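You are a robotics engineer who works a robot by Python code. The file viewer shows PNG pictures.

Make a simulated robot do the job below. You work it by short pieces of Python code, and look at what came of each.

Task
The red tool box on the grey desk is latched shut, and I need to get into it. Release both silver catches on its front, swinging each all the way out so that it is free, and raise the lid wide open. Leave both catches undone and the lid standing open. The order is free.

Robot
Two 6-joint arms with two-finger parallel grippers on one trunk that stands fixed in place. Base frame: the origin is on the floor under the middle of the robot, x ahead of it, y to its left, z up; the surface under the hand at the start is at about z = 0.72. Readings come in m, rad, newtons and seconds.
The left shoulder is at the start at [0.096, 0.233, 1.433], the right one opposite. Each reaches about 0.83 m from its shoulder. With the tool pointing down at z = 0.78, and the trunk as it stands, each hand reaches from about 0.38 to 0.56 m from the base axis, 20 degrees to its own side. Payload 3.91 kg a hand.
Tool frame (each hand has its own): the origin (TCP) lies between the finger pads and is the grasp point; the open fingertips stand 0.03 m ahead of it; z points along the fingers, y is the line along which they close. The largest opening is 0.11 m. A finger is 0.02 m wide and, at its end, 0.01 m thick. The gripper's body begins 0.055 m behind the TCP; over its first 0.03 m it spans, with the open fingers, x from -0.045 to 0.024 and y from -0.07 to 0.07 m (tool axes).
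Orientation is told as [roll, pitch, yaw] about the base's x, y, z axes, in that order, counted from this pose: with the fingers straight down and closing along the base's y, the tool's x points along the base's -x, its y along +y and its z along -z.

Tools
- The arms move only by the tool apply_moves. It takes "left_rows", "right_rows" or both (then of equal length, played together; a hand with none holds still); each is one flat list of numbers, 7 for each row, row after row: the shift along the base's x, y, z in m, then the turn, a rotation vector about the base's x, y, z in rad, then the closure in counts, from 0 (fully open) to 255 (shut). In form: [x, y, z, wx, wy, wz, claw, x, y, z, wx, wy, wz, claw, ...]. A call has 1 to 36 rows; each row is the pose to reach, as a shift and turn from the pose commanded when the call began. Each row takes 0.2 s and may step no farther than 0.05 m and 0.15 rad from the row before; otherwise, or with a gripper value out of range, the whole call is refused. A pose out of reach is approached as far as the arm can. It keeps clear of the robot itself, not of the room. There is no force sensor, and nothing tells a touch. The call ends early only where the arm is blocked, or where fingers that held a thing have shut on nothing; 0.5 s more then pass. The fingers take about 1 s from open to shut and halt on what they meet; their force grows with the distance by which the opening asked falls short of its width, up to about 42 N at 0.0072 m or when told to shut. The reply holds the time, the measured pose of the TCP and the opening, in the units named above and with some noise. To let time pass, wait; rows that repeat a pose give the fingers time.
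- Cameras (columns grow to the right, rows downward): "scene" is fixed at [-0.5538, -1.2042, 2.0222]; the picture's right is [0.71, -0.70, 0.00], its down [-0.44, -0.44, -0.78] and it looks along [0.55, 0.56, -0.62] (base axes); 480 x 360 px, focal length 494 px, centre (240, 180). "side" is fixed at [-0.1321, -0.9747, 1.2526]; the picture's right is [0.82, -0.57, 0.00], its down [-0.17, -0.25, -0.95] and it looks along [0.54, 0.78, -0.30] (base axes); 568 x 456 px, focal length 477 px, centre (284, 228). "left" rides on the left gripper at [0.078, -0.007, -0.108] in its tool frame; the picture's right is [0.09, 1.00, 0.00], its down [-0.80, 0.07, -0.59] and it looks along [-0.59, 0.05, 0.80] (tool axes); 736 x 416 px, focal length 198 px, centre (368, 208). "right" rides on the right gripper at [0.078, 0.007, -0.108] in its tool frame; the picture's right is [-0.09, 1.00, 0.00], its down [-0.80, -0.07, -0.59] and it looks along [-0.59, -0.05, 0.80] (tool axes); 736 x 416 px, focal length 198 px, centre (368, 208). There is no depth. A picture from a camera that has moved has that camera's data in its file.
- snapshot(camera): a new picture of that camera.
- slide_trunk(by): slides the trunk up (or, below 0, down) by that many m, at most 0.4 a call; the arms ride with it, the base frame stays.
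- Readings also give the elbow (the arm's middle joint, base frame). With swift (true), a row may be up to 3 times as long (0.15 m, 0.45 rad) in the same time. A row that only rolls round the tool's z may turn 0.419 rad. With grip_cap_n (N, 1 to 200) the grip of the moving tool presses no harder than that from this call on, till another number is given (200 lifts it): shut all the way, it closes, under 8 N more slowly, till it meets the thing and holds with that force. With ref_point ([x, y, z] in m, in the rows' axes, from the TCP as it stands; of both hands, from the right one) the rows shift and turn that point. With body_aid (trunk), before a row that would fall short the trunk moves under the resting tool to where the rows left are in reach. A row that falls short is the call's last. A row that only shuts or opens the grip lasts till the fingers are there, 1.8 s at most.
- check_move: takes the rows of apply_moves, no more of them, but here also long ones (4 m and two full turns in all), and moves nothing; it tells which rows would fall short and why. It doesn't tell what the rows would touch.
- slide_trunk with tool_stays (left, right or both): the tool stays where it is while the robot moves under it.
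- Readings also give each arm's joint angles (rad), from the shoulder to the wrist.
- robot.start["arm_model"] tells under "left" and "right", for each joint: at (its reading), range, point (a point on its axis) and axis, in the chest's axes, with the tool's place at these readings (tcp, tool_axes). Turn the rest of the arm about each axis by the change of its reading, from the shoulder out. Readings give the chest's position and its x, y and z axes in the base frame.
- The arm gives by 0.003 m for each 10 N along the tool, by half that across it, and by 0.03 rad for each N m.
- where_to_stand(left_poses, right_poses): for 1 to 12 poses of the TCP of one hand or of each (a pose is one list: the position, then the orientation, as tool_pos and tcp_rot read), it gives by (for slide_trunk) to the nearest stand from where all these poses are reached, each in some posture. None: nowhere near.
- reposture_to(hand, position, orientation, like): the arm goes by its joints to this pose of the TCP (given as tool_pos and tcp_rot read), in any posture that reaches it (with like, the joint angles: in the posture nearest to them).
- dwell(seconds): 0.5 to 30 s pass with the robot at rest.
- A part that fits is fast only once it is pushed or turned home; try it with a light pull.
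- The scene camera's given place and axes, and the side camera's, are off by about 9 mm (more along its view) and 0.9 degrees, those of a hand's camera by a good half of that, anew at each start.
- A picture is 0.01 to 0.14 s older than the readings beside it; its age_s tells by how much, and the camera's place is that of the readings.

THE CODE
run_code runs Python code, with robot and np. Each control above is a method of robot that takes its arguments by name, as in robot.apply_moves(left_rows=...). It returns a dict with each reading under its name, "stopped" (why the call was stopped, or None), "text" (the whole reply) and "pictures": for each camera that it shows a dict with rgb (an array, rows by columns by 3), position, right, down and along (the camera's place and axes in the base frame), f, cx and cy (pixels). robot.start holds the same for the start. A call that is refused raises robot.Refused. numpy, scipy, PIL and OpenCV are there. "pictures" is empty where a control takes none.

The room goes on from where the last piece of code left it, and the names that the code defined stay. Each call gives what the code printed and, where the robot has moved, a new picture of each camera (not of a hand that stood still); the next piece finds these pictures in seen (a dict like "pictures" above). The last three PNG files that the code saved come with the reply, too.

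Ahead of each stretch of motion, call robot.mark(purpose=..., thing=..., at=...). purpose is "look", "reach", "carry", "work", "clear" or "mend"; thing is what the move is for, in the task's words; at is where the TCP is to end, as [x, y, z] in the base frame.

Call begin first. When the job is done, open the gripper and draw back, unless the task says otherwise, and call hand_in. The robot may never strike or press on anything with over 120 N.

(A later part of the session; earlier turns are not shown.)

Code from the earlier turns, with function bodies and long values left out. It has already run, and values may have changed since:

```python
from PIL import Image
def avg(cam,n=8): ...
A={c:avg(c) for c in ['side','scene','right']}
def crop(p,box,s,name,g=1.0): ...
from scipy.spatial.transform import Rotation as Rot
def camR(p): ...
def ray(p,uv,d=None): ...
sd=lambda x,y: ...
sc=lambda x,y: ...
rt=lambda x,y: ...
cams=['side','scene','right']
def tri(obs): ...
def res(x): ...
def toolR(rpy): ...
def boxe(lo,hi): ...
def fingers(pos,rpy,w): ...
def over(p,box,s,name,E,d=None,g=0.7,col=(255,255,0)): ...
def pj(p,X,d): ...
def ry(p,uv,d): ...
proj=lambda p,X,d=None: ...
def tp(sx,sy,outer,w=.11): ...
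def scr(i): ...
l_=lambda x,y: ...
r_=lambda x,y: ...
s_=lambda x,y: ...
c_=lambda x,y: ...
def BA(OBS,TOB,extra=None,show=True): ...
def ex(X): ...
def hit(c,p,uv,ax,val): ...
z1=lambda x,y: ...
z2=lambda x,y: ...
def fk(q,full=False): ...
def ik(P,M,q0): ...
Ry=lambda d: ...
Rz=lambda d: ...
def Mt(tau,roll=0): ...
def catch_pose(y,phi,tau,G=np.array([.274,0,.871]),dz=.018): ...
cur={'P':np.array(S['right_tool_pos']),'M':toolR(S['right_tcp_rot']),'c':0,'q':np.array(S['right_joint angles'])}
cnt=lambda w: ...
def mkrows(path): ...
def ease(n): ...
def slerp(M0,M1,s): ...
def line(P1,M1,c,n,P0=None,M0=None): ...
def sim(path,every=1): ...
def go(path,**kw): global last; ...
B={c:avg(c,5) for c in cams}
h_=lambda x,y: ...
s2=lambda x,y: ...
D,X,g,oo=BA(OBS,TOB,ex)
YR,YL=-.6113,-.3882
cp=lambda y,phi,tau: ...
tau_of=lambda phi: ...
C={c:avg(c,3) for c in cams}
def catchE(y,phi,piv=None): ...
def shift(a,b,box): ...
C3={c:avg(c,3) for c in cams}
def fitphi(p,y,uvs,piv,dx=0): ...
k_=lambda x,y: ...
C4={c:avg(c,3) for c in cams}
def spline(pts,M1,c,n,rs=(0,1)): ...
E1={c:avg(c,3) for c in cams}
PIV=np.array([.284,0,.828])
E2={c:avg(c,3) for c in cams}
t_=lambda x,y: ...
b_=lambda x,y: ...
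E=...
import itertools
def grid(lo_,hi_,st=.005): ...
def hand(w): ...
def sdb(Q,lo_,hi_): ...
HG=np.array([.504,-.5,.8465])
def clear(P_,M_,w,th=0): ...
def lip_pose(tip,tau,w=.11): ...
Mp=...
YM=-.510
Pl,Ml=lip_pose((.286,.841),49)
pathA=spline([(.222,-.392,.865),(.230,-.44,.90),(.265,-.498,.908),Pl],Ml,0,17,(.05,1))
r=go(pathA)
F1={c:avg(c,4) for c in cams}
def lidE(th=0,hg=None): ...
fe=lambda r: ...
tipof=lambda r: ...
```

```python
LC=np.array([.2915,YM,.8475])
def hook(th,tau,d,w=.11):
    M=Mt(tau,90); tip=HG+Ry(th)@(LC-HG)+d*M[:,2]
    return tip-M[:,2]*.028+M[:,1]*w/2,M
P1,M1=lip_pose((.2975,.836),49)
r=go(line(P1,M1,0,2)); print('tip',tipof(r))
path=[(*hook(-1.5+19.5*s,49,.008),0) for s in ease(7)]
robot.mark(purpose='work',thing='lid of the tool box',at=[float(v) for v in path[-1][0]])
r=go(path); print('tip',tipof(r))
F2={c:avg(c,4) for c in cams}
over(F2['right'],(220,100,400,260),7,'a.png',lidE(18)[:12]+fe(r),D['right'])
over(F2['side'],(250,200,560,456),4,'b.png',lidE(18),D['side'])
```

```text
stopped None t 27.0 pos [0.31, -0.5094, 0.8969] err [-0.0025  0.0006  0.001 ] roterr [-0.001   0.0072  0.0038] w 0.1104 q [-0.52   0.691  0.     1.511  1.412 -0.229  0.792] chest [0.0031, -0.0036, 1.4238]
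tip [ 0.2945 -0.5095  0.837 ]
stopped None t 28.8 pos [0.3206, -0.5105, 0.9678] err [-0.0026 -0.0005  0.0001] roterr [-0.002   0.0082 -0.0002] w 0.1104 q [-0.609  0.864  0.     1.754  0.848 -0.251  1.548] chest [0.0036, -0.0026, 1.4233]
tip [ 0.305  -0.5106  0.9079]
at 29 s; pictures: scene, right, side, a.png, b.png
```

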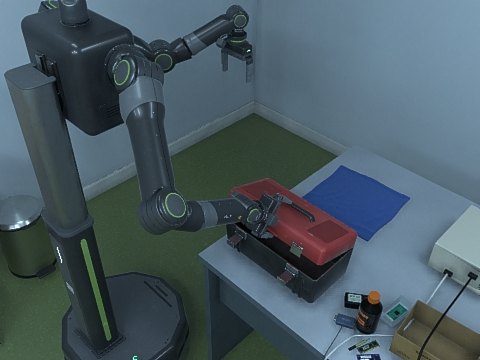

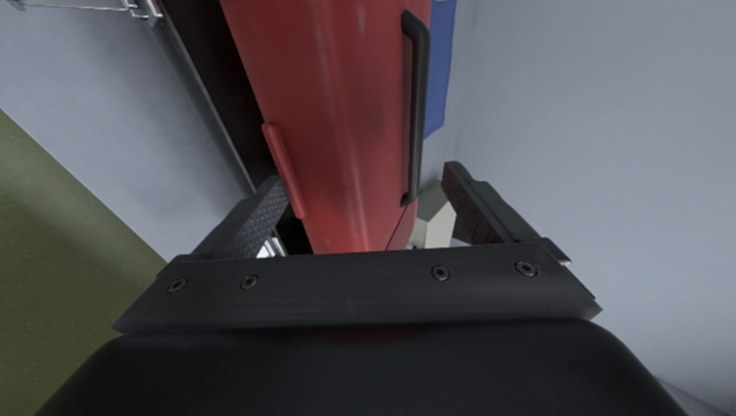

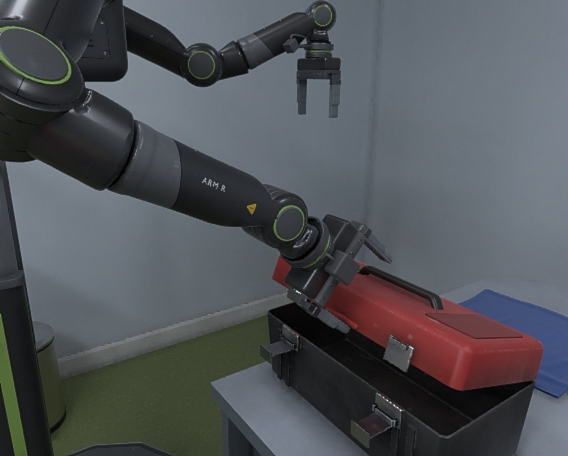

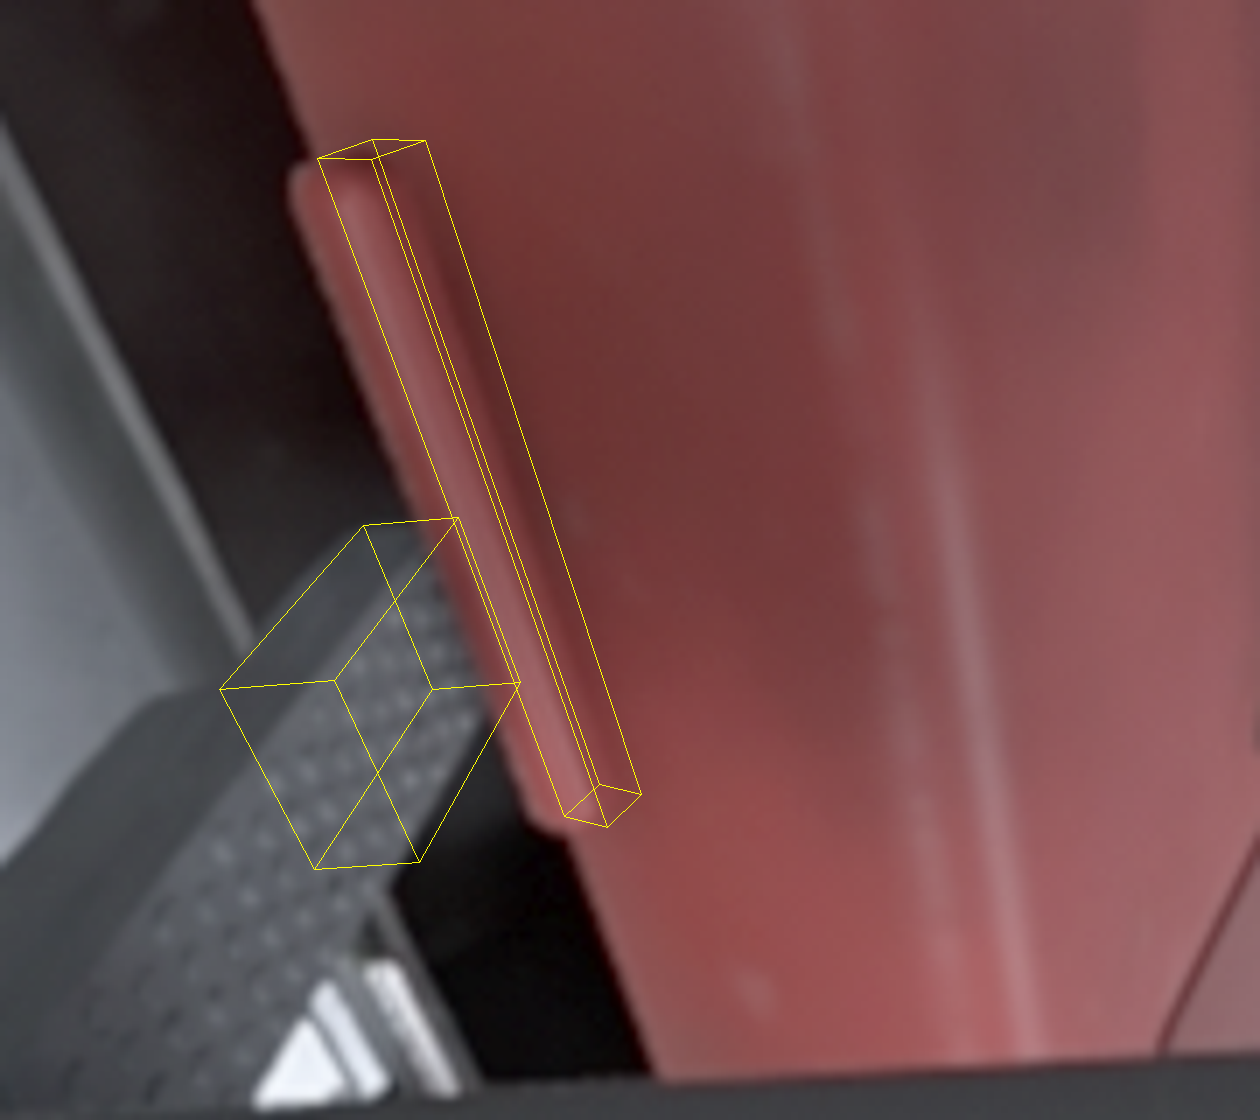

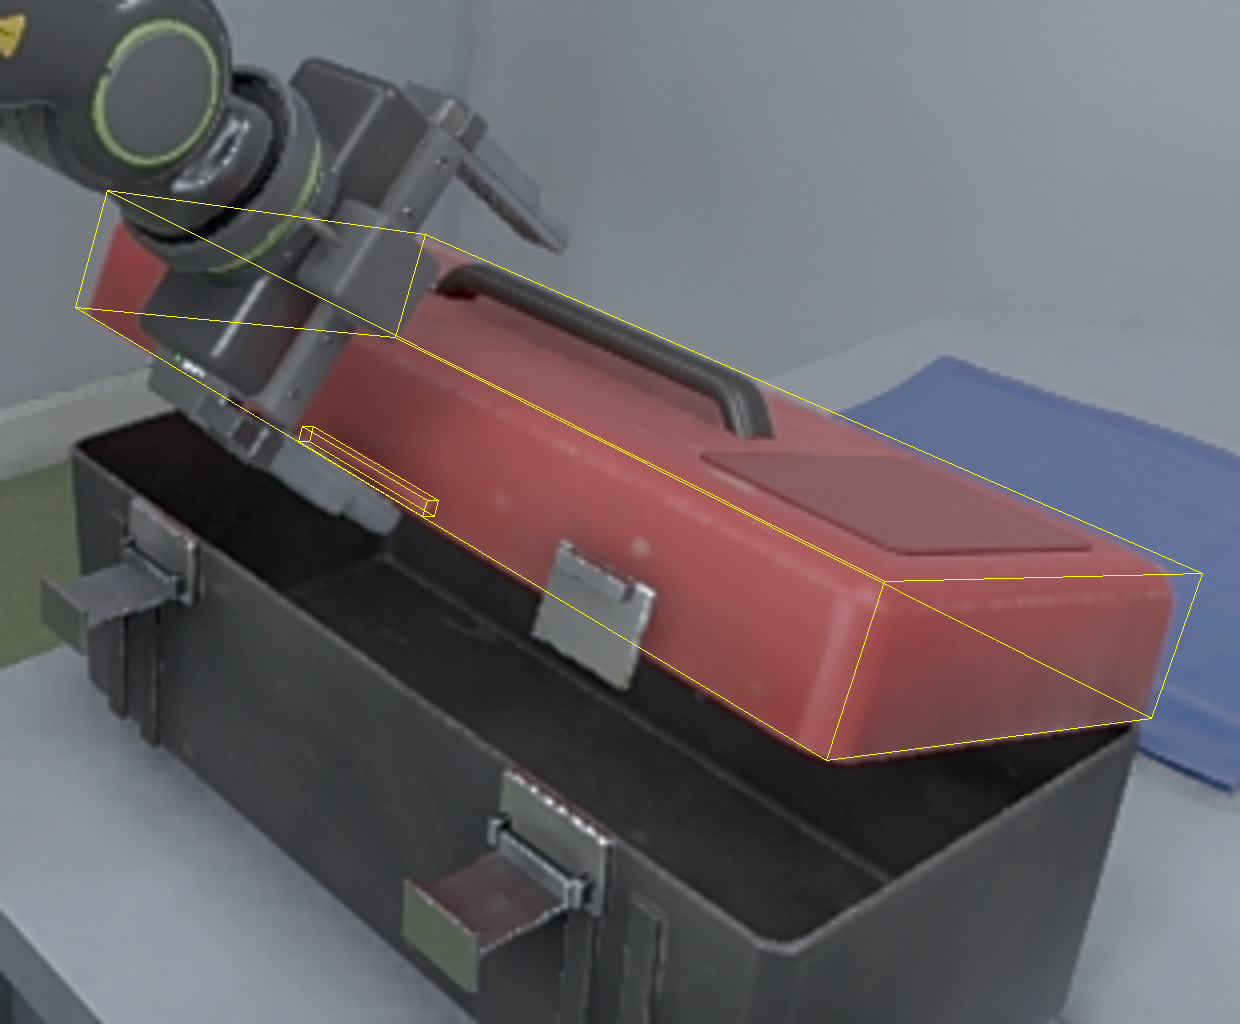

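```python
path=[]
for s in ease(9):
    th=18+32*s; tau=49-9*s; d=.008+.035*s**1.3; w=.11-.055*s
    path.append((*hook(th,tau,d,w),cnt(max(.064,.11-.06*s))))
    print(round(th),clear(path[-1][0],path[-1][1],w,th))
path.append((path[-1][0],path[-1][1],255))
sim(path,3)
robot.mark(purpose='work',thing='lid of the tool box',at=[float(v) for v in path[-1][0]])
r=go(path,grip_cap_n=7); print('tip',tipof(r))
F3={c:avg(c,4) for c in cams}
over(F3['right'],(220,60,520,270),4,'a.png',lidE(50)[:12]+fe(r),D['right'])
over(F3['side'],(250,150,568,456),4,'b.png',lidE(50),D['side'])
print('box shift px',shift(F2['side'],F3['side'],(350,405,460,450)))
```

```text
20 [0.059  0.0021 0.0014 0.0543 0.1039]
23 [0.0679 0.0008 0.0014 0.0562 0.1106]
27 [0.0791 0.0015 0.0015 0.0579 0.1201]
31 [0.0911 0.0009 0.0021 0.0589 0.1317]
37 [0.1022 0.0004 0.002  0.0592 0.1444]
41 [ 0.1113 -0.      0.0015  0.0588  0.1567]
45 [ 0.1179 -0.0005  0.0015  0.0577  0.1674]
48 [ 0.1221 -0.0008  0.0016  0.0564  0.1752]
50 [ 0.1241 -0.001   0.0015  0.0555  0.1795]
0 [ 0.3252 -0.51    0.9717] [-0.59  0.87  0.    1.75  0.86 -0.27  1.55] 0.0 7
3 [ 0.3477 -0.51    0.9952] [-0.55  0.95  0.    1.81  0.77 -0.4   1.73] 0.0 59
6 [ 0.3849 -0.51    1.0128] [-0.43  0.98  0.    1.82  0.81 -0.58  1.75] 0.0 107
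9 [ 0.3989 -0.51    1.0161] [-0.37  0.98  0.    1.8   0.83 -0.65  1.74] 0.0 255
every row is in reach
stopped None t 34.0 pos [0.3966, -0.5095, 1.0175] err [-0.0023  0.0005  0.0014] roterr [ 0.004  -0.0029 -0.0002] w 0.0554 q [-0.394  0.988  0.     1.824  0.813 -0.637  1.765] chest [0.0047, -0.004, 1.4237]
tip [ 0.3935 -0.5093  0.9782]
box shift px (array([ 1.0135, -0.8223], dtype=float32), 0.963)
at 34 s; pictures: scene, right, side, a.png, b.png
```

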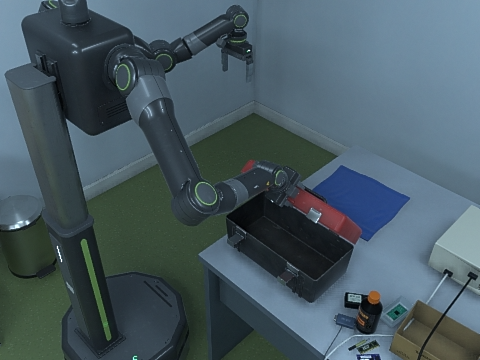

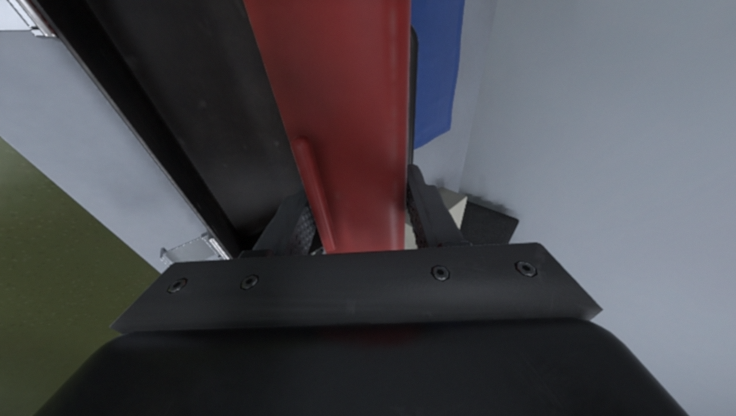

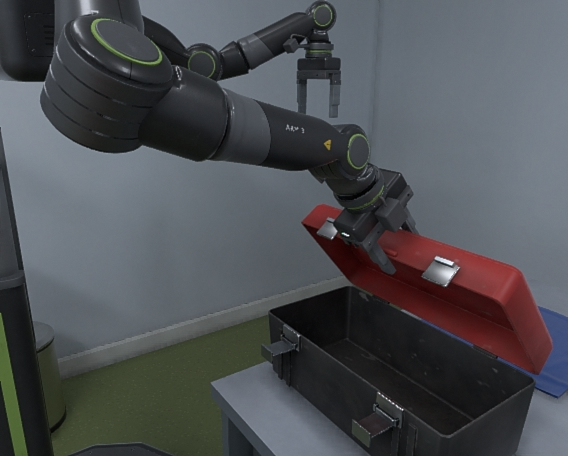

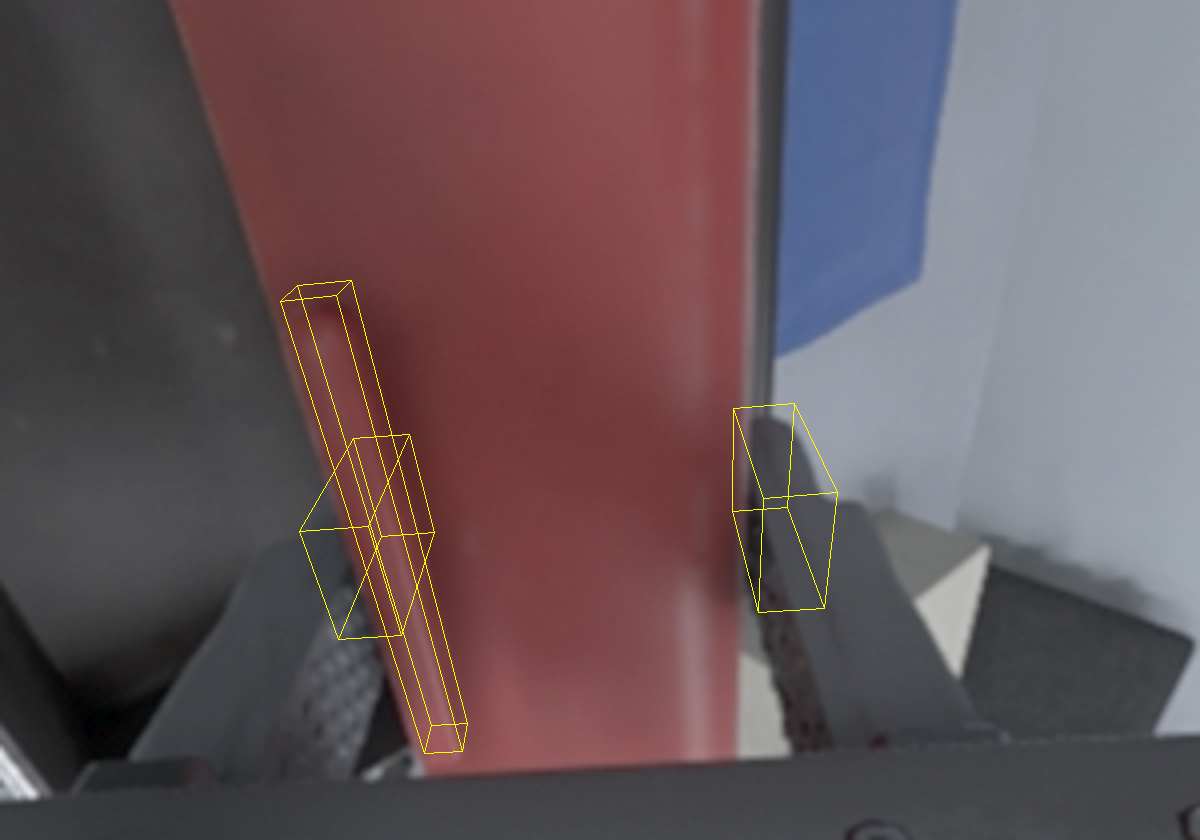

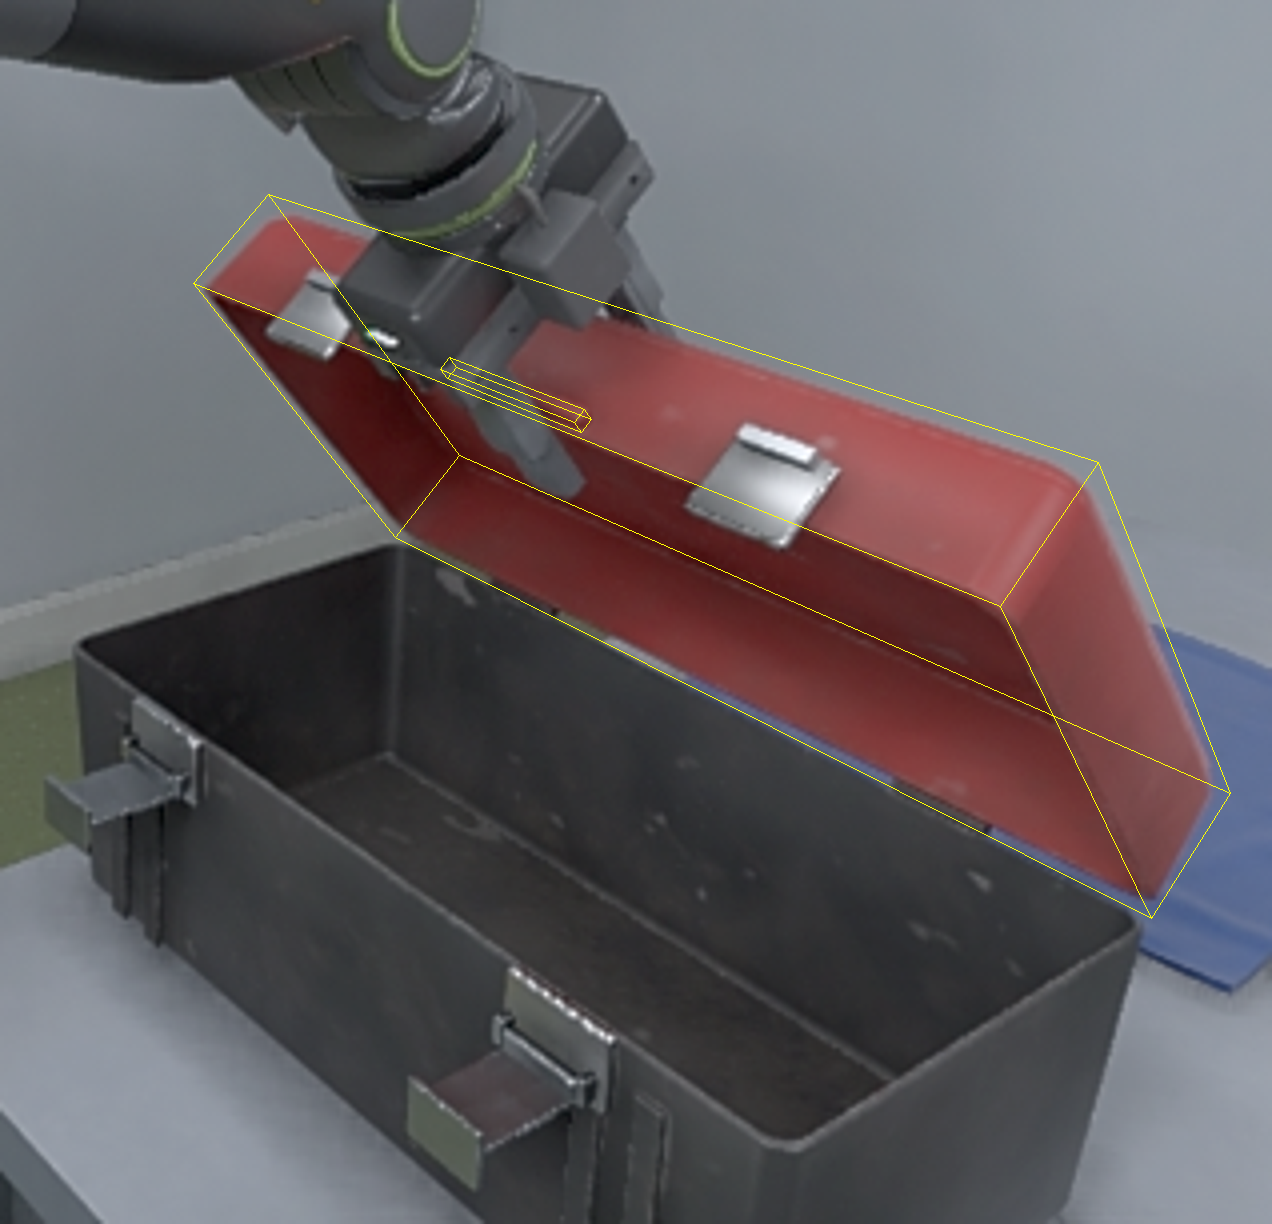

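```python
HG2=np.array([.511,-.5,.8465])
P50,M50=cur['P'].copy(),cur['M'].copy()
def lidp(th): return HG2+Ry(th-50)@(P50-HG2),Ry(th-50)@M50
lidE2=lambda th:[(a+[.002,0,0],b+[.002,0,0]) for a,b in lidE(th,HG2-[.002,0,0])]
over(F3['side'],(250,150,568,456),4,'c.png',lidE2(49.3),D['side'])
sim([(*lidp(t),255) for t in range(55,116,5)],2)
path=[(*lidp(50+45*s),255) for s in ease(10)]
robot.mark(purpose='work',thing='lid of the tool box',at=[float(v) for v in path[-1][0]])
r=go(path,grip_cap_n=5)
F4={c:avg(c,4) for c in cams}
over(F4['side'],(250,120,568,456),4,'b.png',lidE2(94.3),D['side'])
print('box shift px',shift(F3['side'],F4['side'],(350,405,460,450)))
```

```text
0 [ 0.4141 -0.51    1.0252] [-0.29  0.99  0.    1.8   0.87 -0.81  1.73] 0.0 255
2 [ 0.4466 -0.51    1.0394] [-0.09  0.96  0.    1.72  0.91 -1.14  1.68] 0.0 255
4 [ 0.4811 -0.51    1.0476] [ 0.14  0.88  0.    1.57  0.87 -1.44  1.6 ] 0.0 255
6 [ 0.5164 -0.51    1.0497] [ 0.37  0.77  0.    1.33  0.75 -1.66  1.49] 0.0 255
8 [ 0.5517 -0.51    1.0457] [ 0.6   0.68  0.    0.98  0.58 -1.77  1.36] 0.0 255
10 [ 0.5856 -0.51    1.0356] [ 0.92  0.6   0.    0.38  0.36 -1.65  1.2 ] 0.0047 255
12 [ 0.6173 -0.51    1.0198] [ 1.04  0.55  0.    0.14  0.24 -1.54  1.19] 0.046 255
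right hand would fall short: row 12, 13 (row 12: the arm is stretched; short by 0.017 m and 0.087 rad; no clear posture reaches the last pose from here; with body_aid the robot looks for a place from which the rows are in reach)
stopped None t 36.5 pos [0.552, -0.5095, 1.046] err [0.0003 0.0005 0.0003] roterr [0.002  0.0007 0.0018] w 0.0556 q [ 0.576  0.688  0.     1.042  0.593 -1.789  1.379] chest [0.0083, -0.0041, 1.4246]
box shift px (array([ 0.0373, -0.0903], dtype=float32), 0.953)
at 36 s; pictures: scene, right, side, c.png, b.png
```

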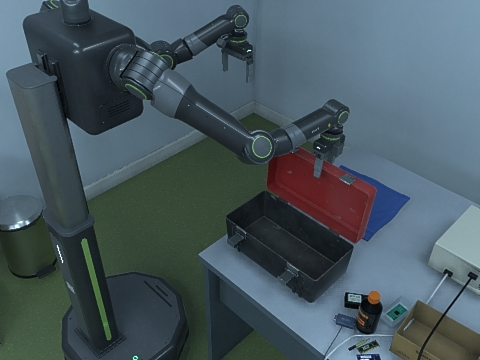

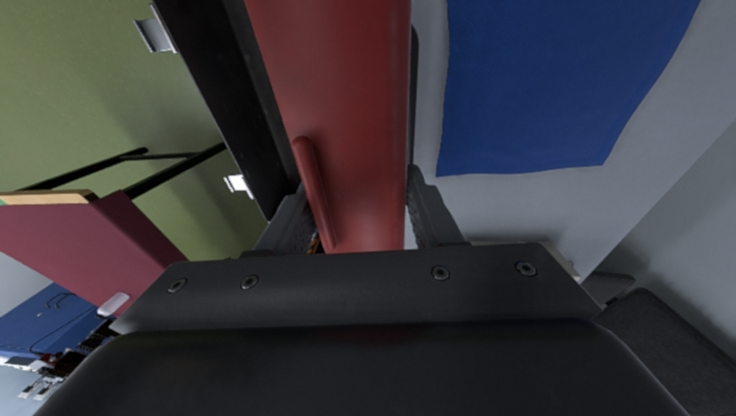

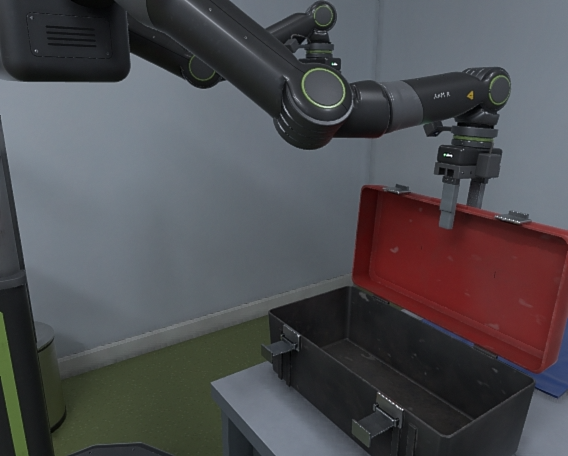

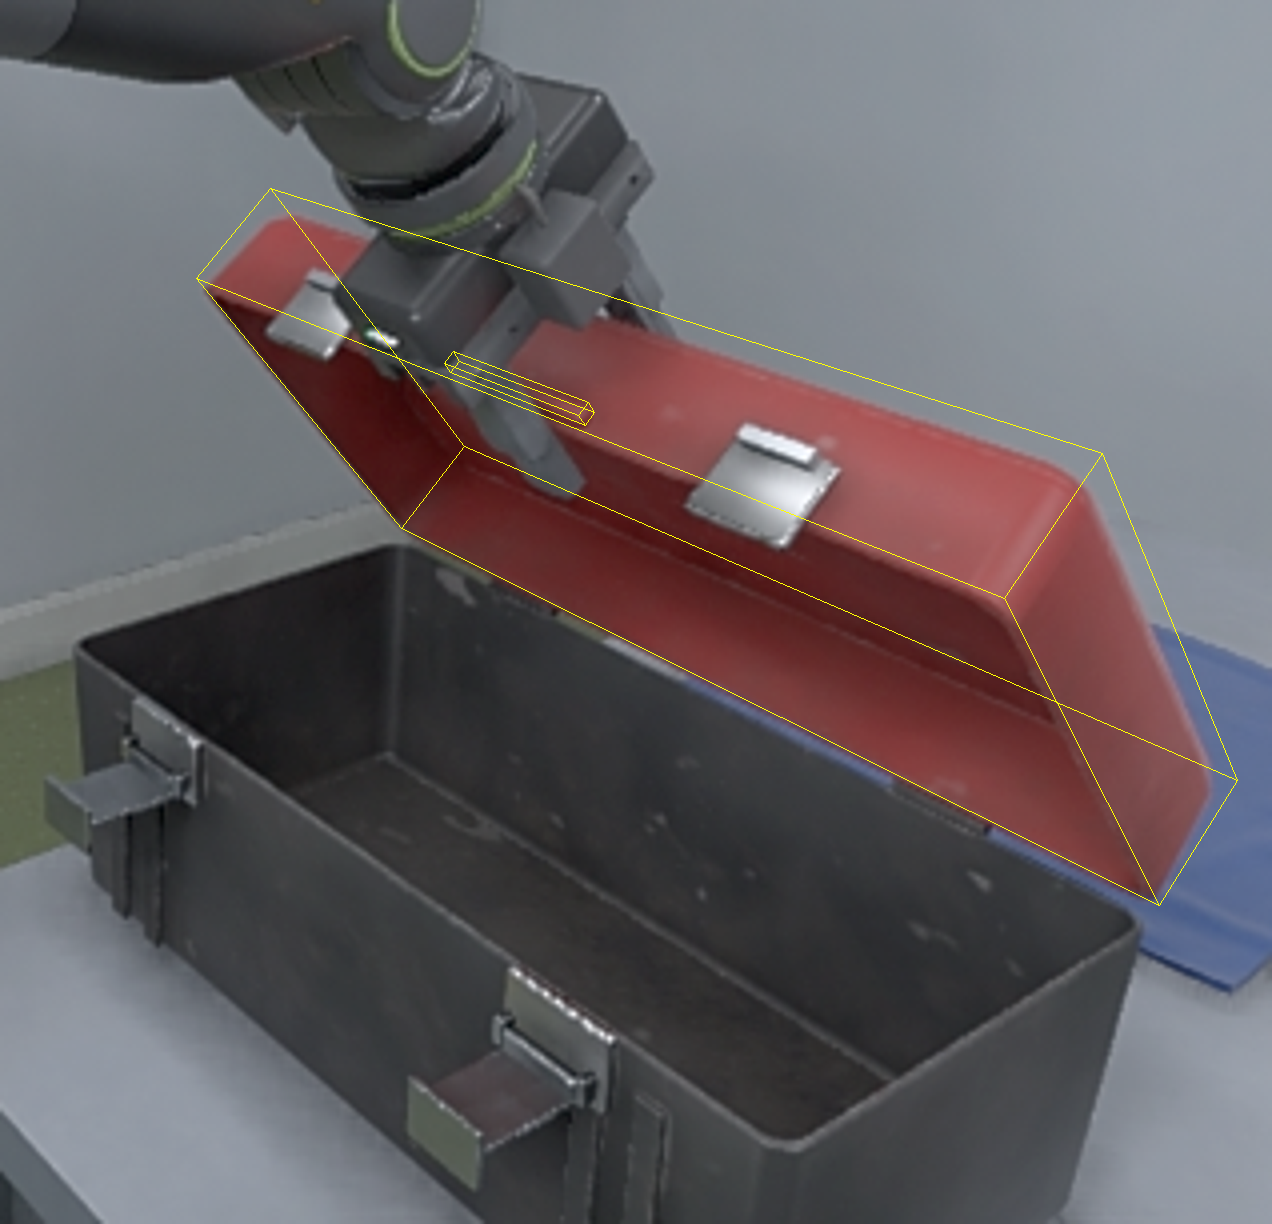

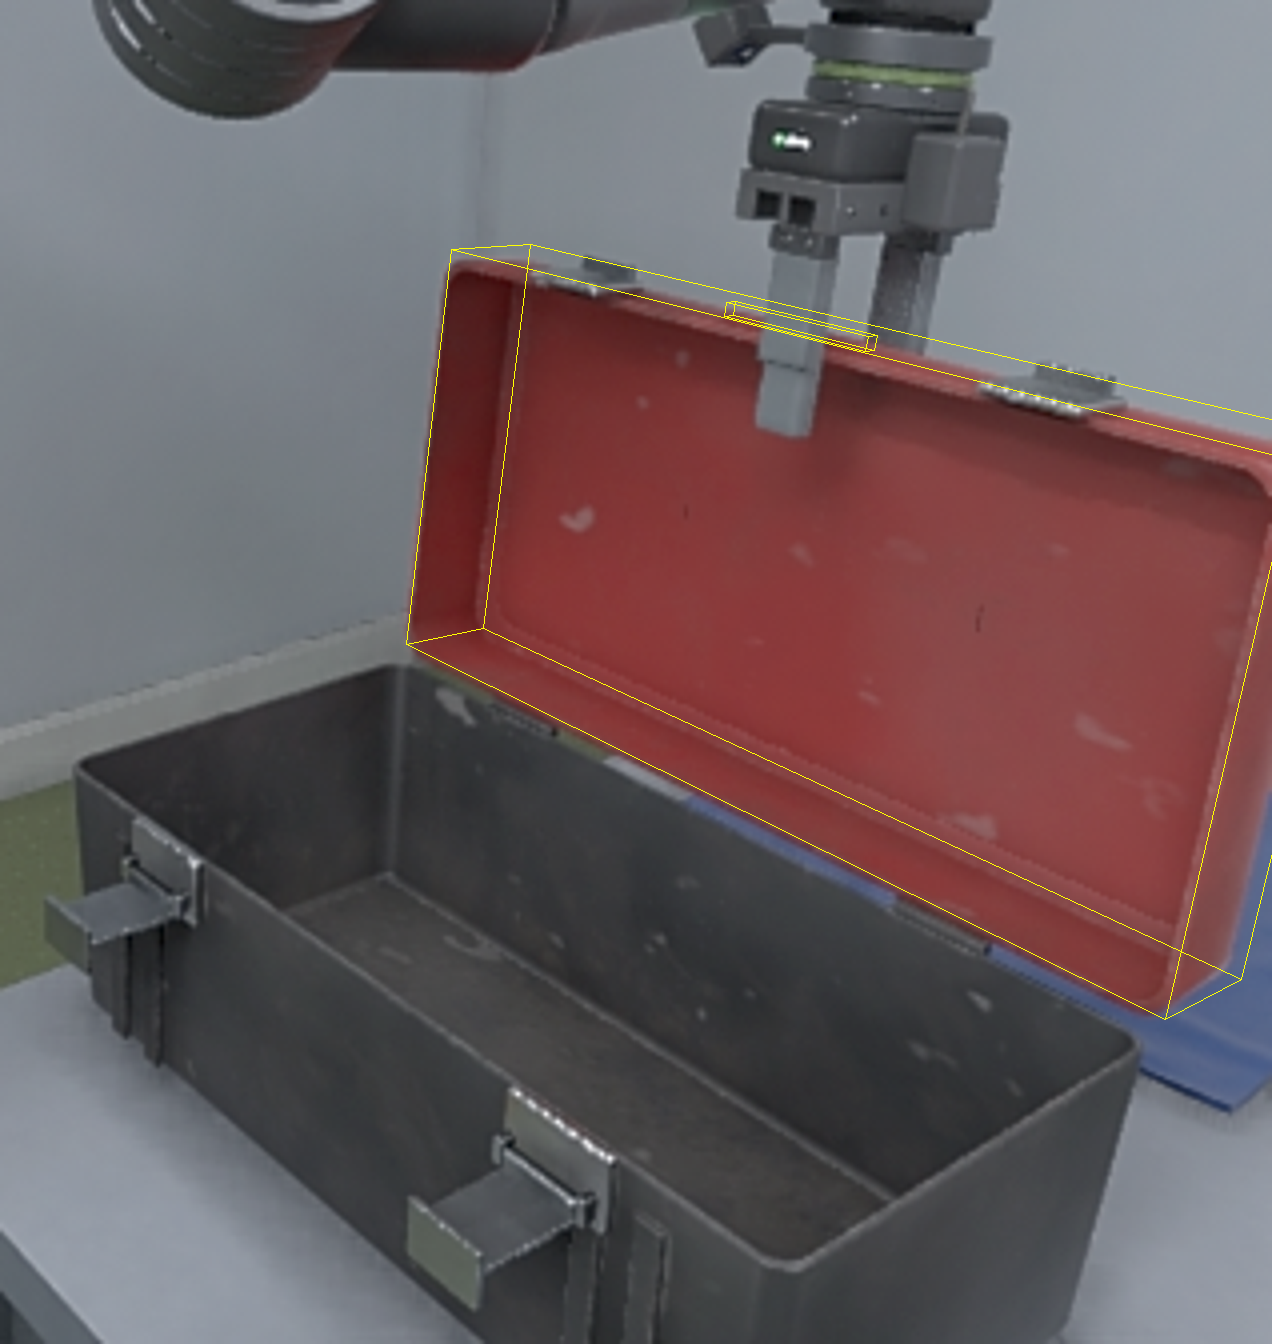

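```python
P1=np.array([.575,YM,1.032]); M1=Mt(0,90)
seg=line(P1,M1,0,6)
path=[(cur['P'],cur['M'],cnt(.064))]+[(p,m,cnt(min(.11,.064+.046*(i+1)/5))) for i,(p,m,c) in enumerate(seg)]
sim(path,3)
robot.mark(purpose='work',thing='lid of the tool box',at=[float(v) for v in P1])
r=go(path)
F5={c:avg(c,4) for c in cams}
HG2=np.array([.5085,-.5,.8465])
over(F5['side'],(250,120,568,456),4,'b.png',lidE2(105),D['side'])
over(F5['scene'],(200,110,420,320),6,'a.png',lidE2(105),D['scene'])
print('box shift px',shift(F4['side'],F5['side'],(350,405,460,450)))
```

```text
0 [ 0.5517 -0.51    1.0457] [ 0.6   0.68  0.    0.98  0.58 -1.77  1.36] 0.0 107
3 [ 0.5633 -0.51    1.0389] [ 0.61  0.67  0.    0.95  0.57 -1.7   1.34] 0.0 43
6 [ 0.575 -0.51   1.032] [ 0.63  0.66  0.    0.91  0.57 -1.63  1.33] 0.0 0
every row is in reach
stopped None t 39.2 pos [0.5734, -0.5092, 1.0328] err [-0.0016  0.0008  0.0008] roterr [-0.002   0.009  -0.0002] w 0.1098 q [ 0.602  0.665  0.     0.969  0.578 -1.667  1.356] chest [0.0085, -0.0033, 1.4248]
box shift px (array([-0.0224, -0.0829], dtype=float32), 0.994)
at 39 s; pictures: scene, right, side, b.png, a.png
```

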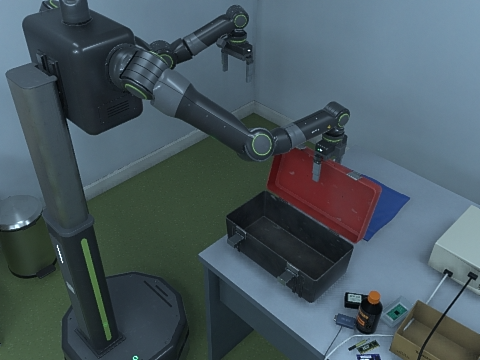

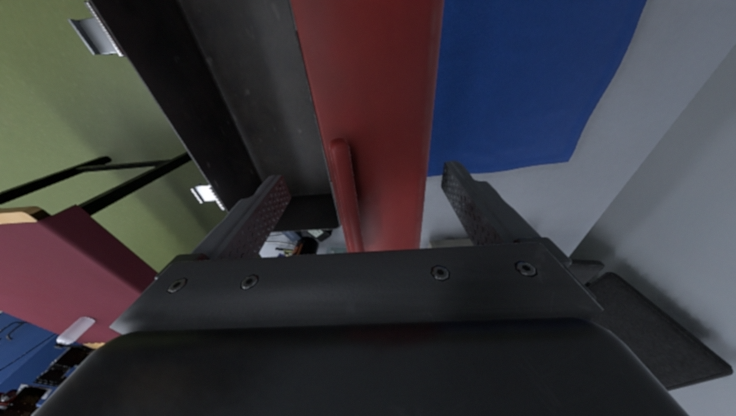

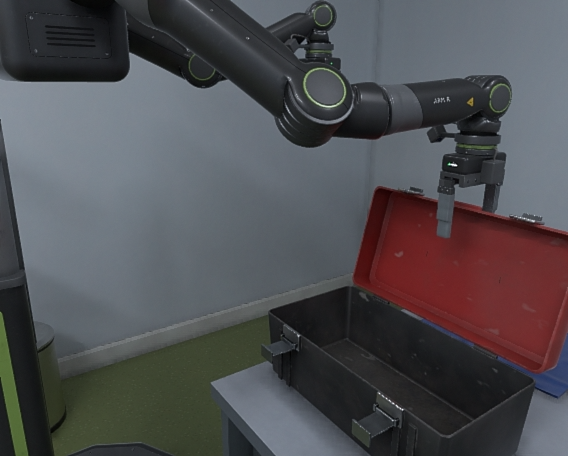

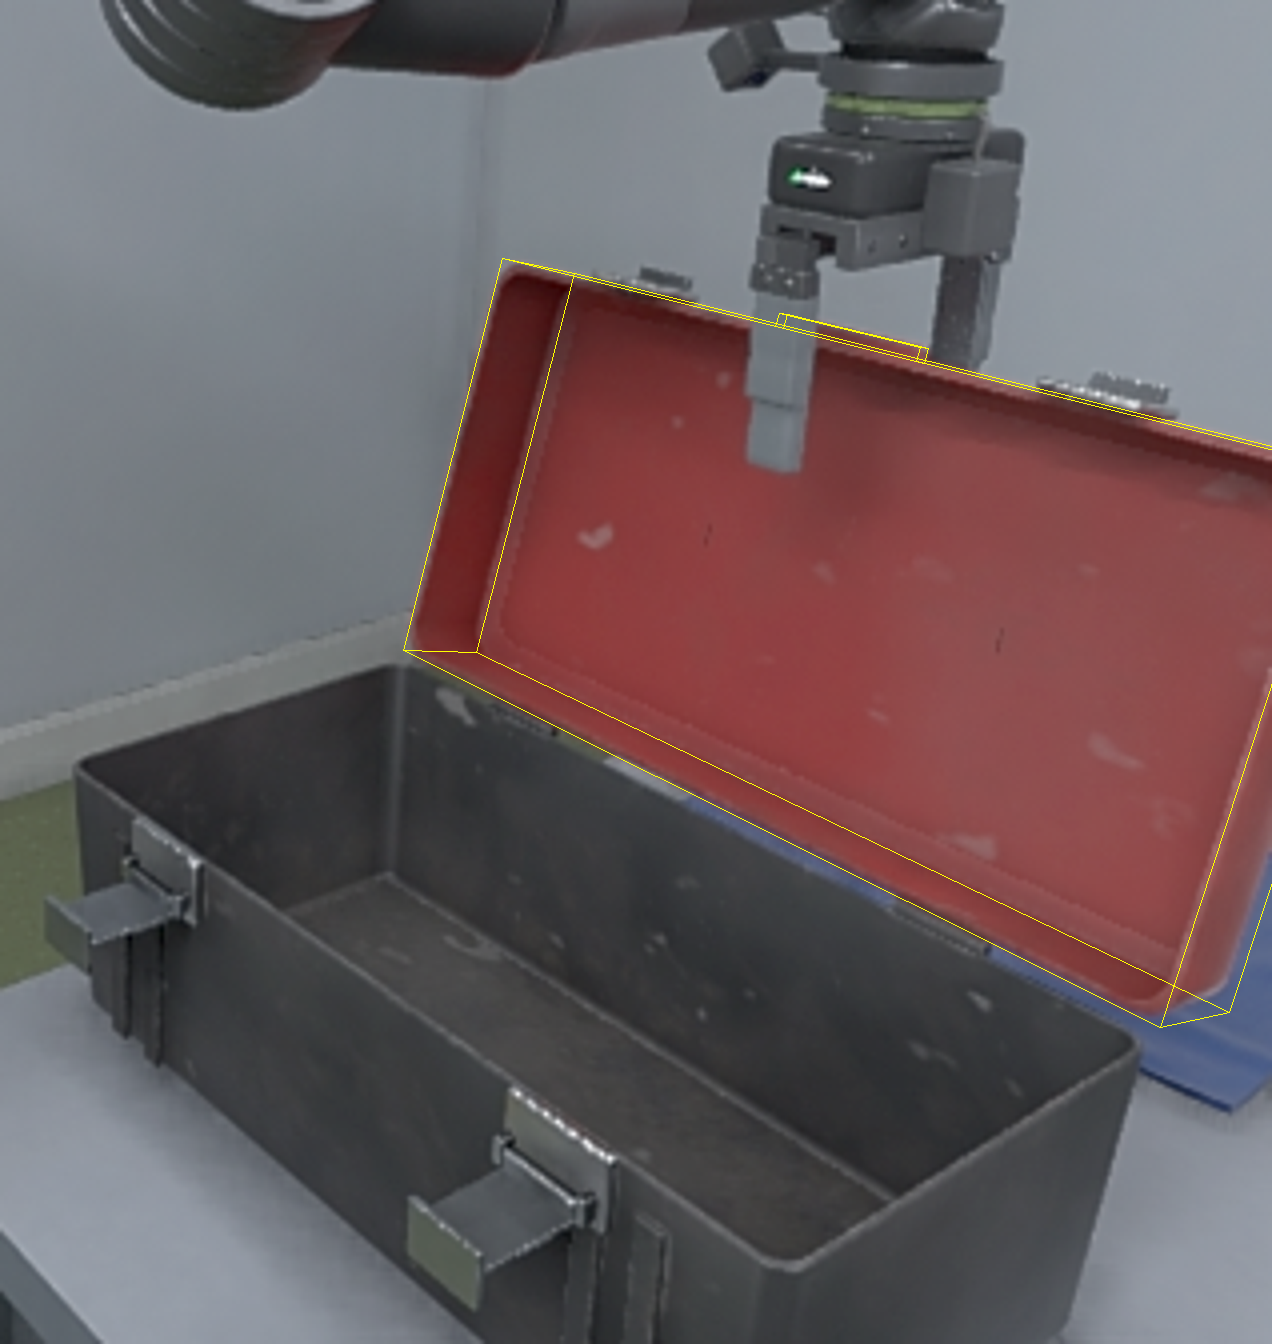

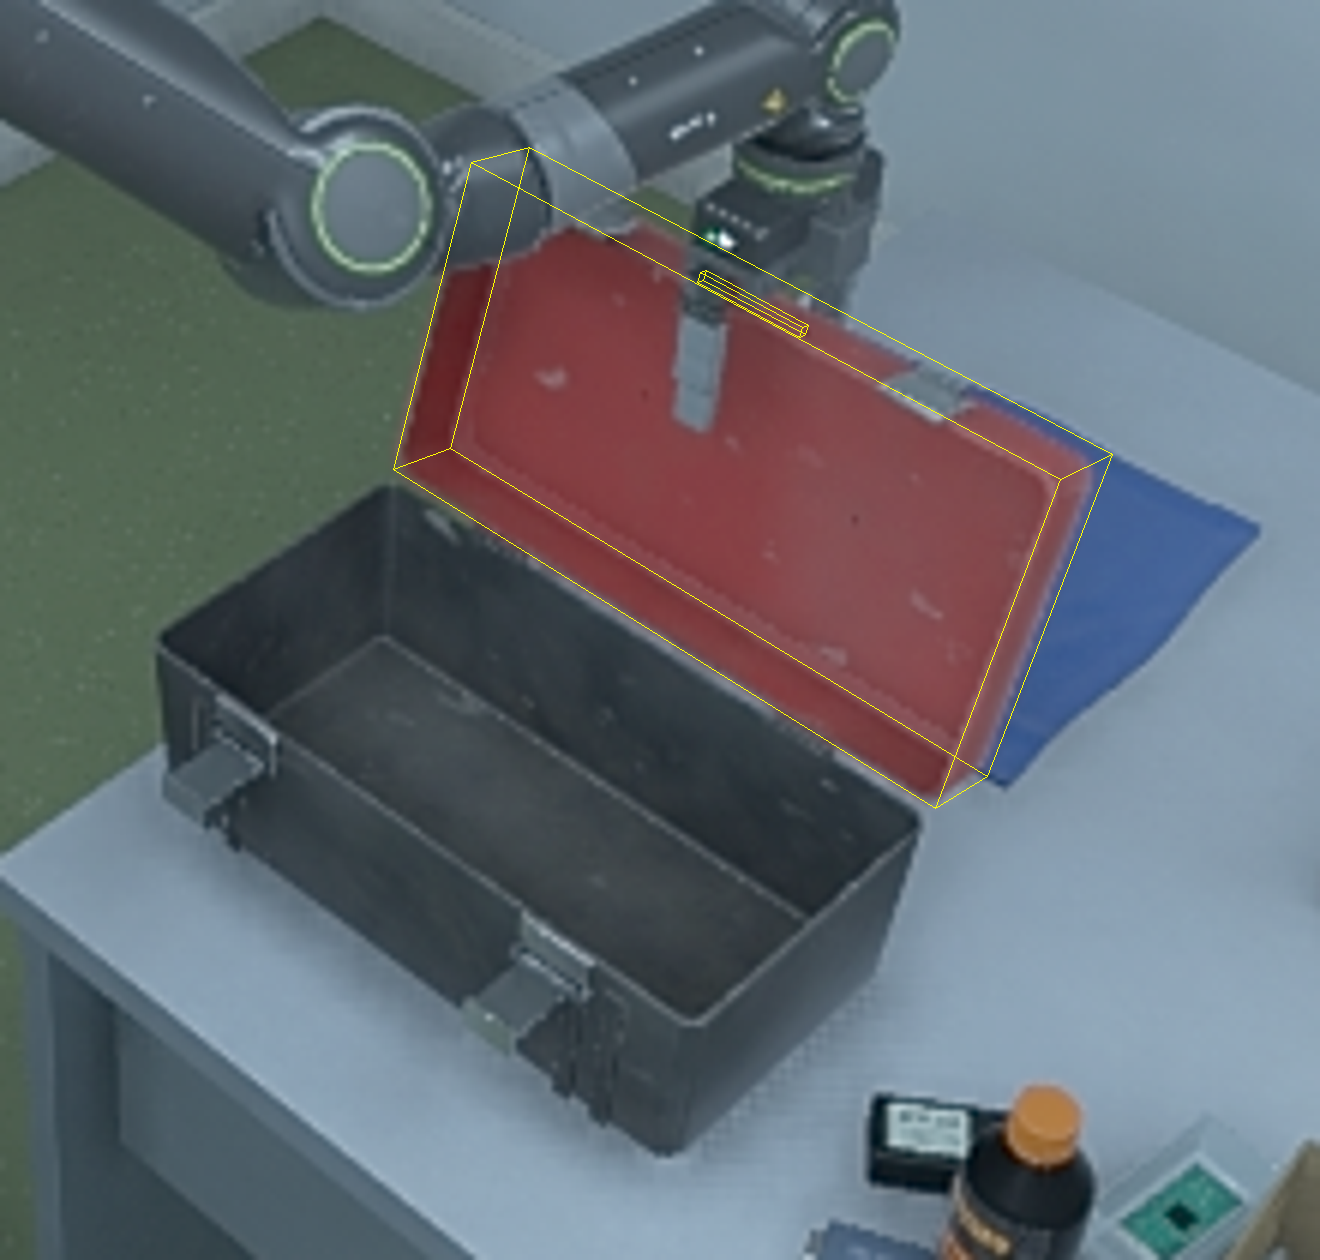

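```python
path=spline([(.575,YM,1.10),(.55,YM,1.145),(.46,-.505,1.185)],Mt(12,90),0,8,(.4,1))
sim(path,2)
robot.mark(purpose='clear',thing='lid of the tool box',at=[float(v) for v in path[-1][0]])
r=go(path)
F6={c:avg(c,4) for c in ['side','scene']}
print('lid shift',shift(F5['side'],F6['side'],(350,180,420,290)),'box',shift(F5['side'],F6['side'],(350,405,460,450)))
crop(F6['side'],(230,150,568,456),4,'a.png',.7)
Image.fromarray(np.hstack([A['scene']['rgb'][120:,180:],F6['scene']['rgb'][120:,180:]])).resize((1800,720),Image.BICUBIC).save('b.png')
```

```text
0 [ 0.575  -0.51    1.0458] [ 0.63  0.67  0.    0.94  0.58 -1.67  1.35] 0.0 0
2 [ 0.5749 -0.51    1.1028] [ 0.65  0.73  0.    1.07  0.63 -1.81  1.4 ] 0.0 0
4 [ 0.5306 -0.5095  1.1604] [ 0.5   0.9   0.    1.43  0.88 -1.87  1.58] 0.0 0
6 [ 0.4751 -0.5061  1.183 ] [ 0.27  1.12  0.    1.73  1.13 -1.71  1.78] 0.0 0
7 [ 0.46  -0.505  1.185] [ 0.19  1.19  0.    1.79  1.19 -1.63  1.82] 0.0 0
every row is in reach
stopped None t 41.4 pos [0.4586, -0.504, 1.1874] err [-0.0014  0.001   0.0024] roterr [-0.001   0.0014 -0.0062] w 0.1098 q [ 0.175  1.218  0.     1.822  1.21  -1.618  1.855] chest [0.0062, -0.0044, 1.4221]
lid shift (array([0.2026, 0.3134], dtype=float32), 0.983) box (array([ 0.0247, -0.0345], dtype=float32), 0.996)
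at 41 s; pictures: scene, right, side, a.png, b.png
```

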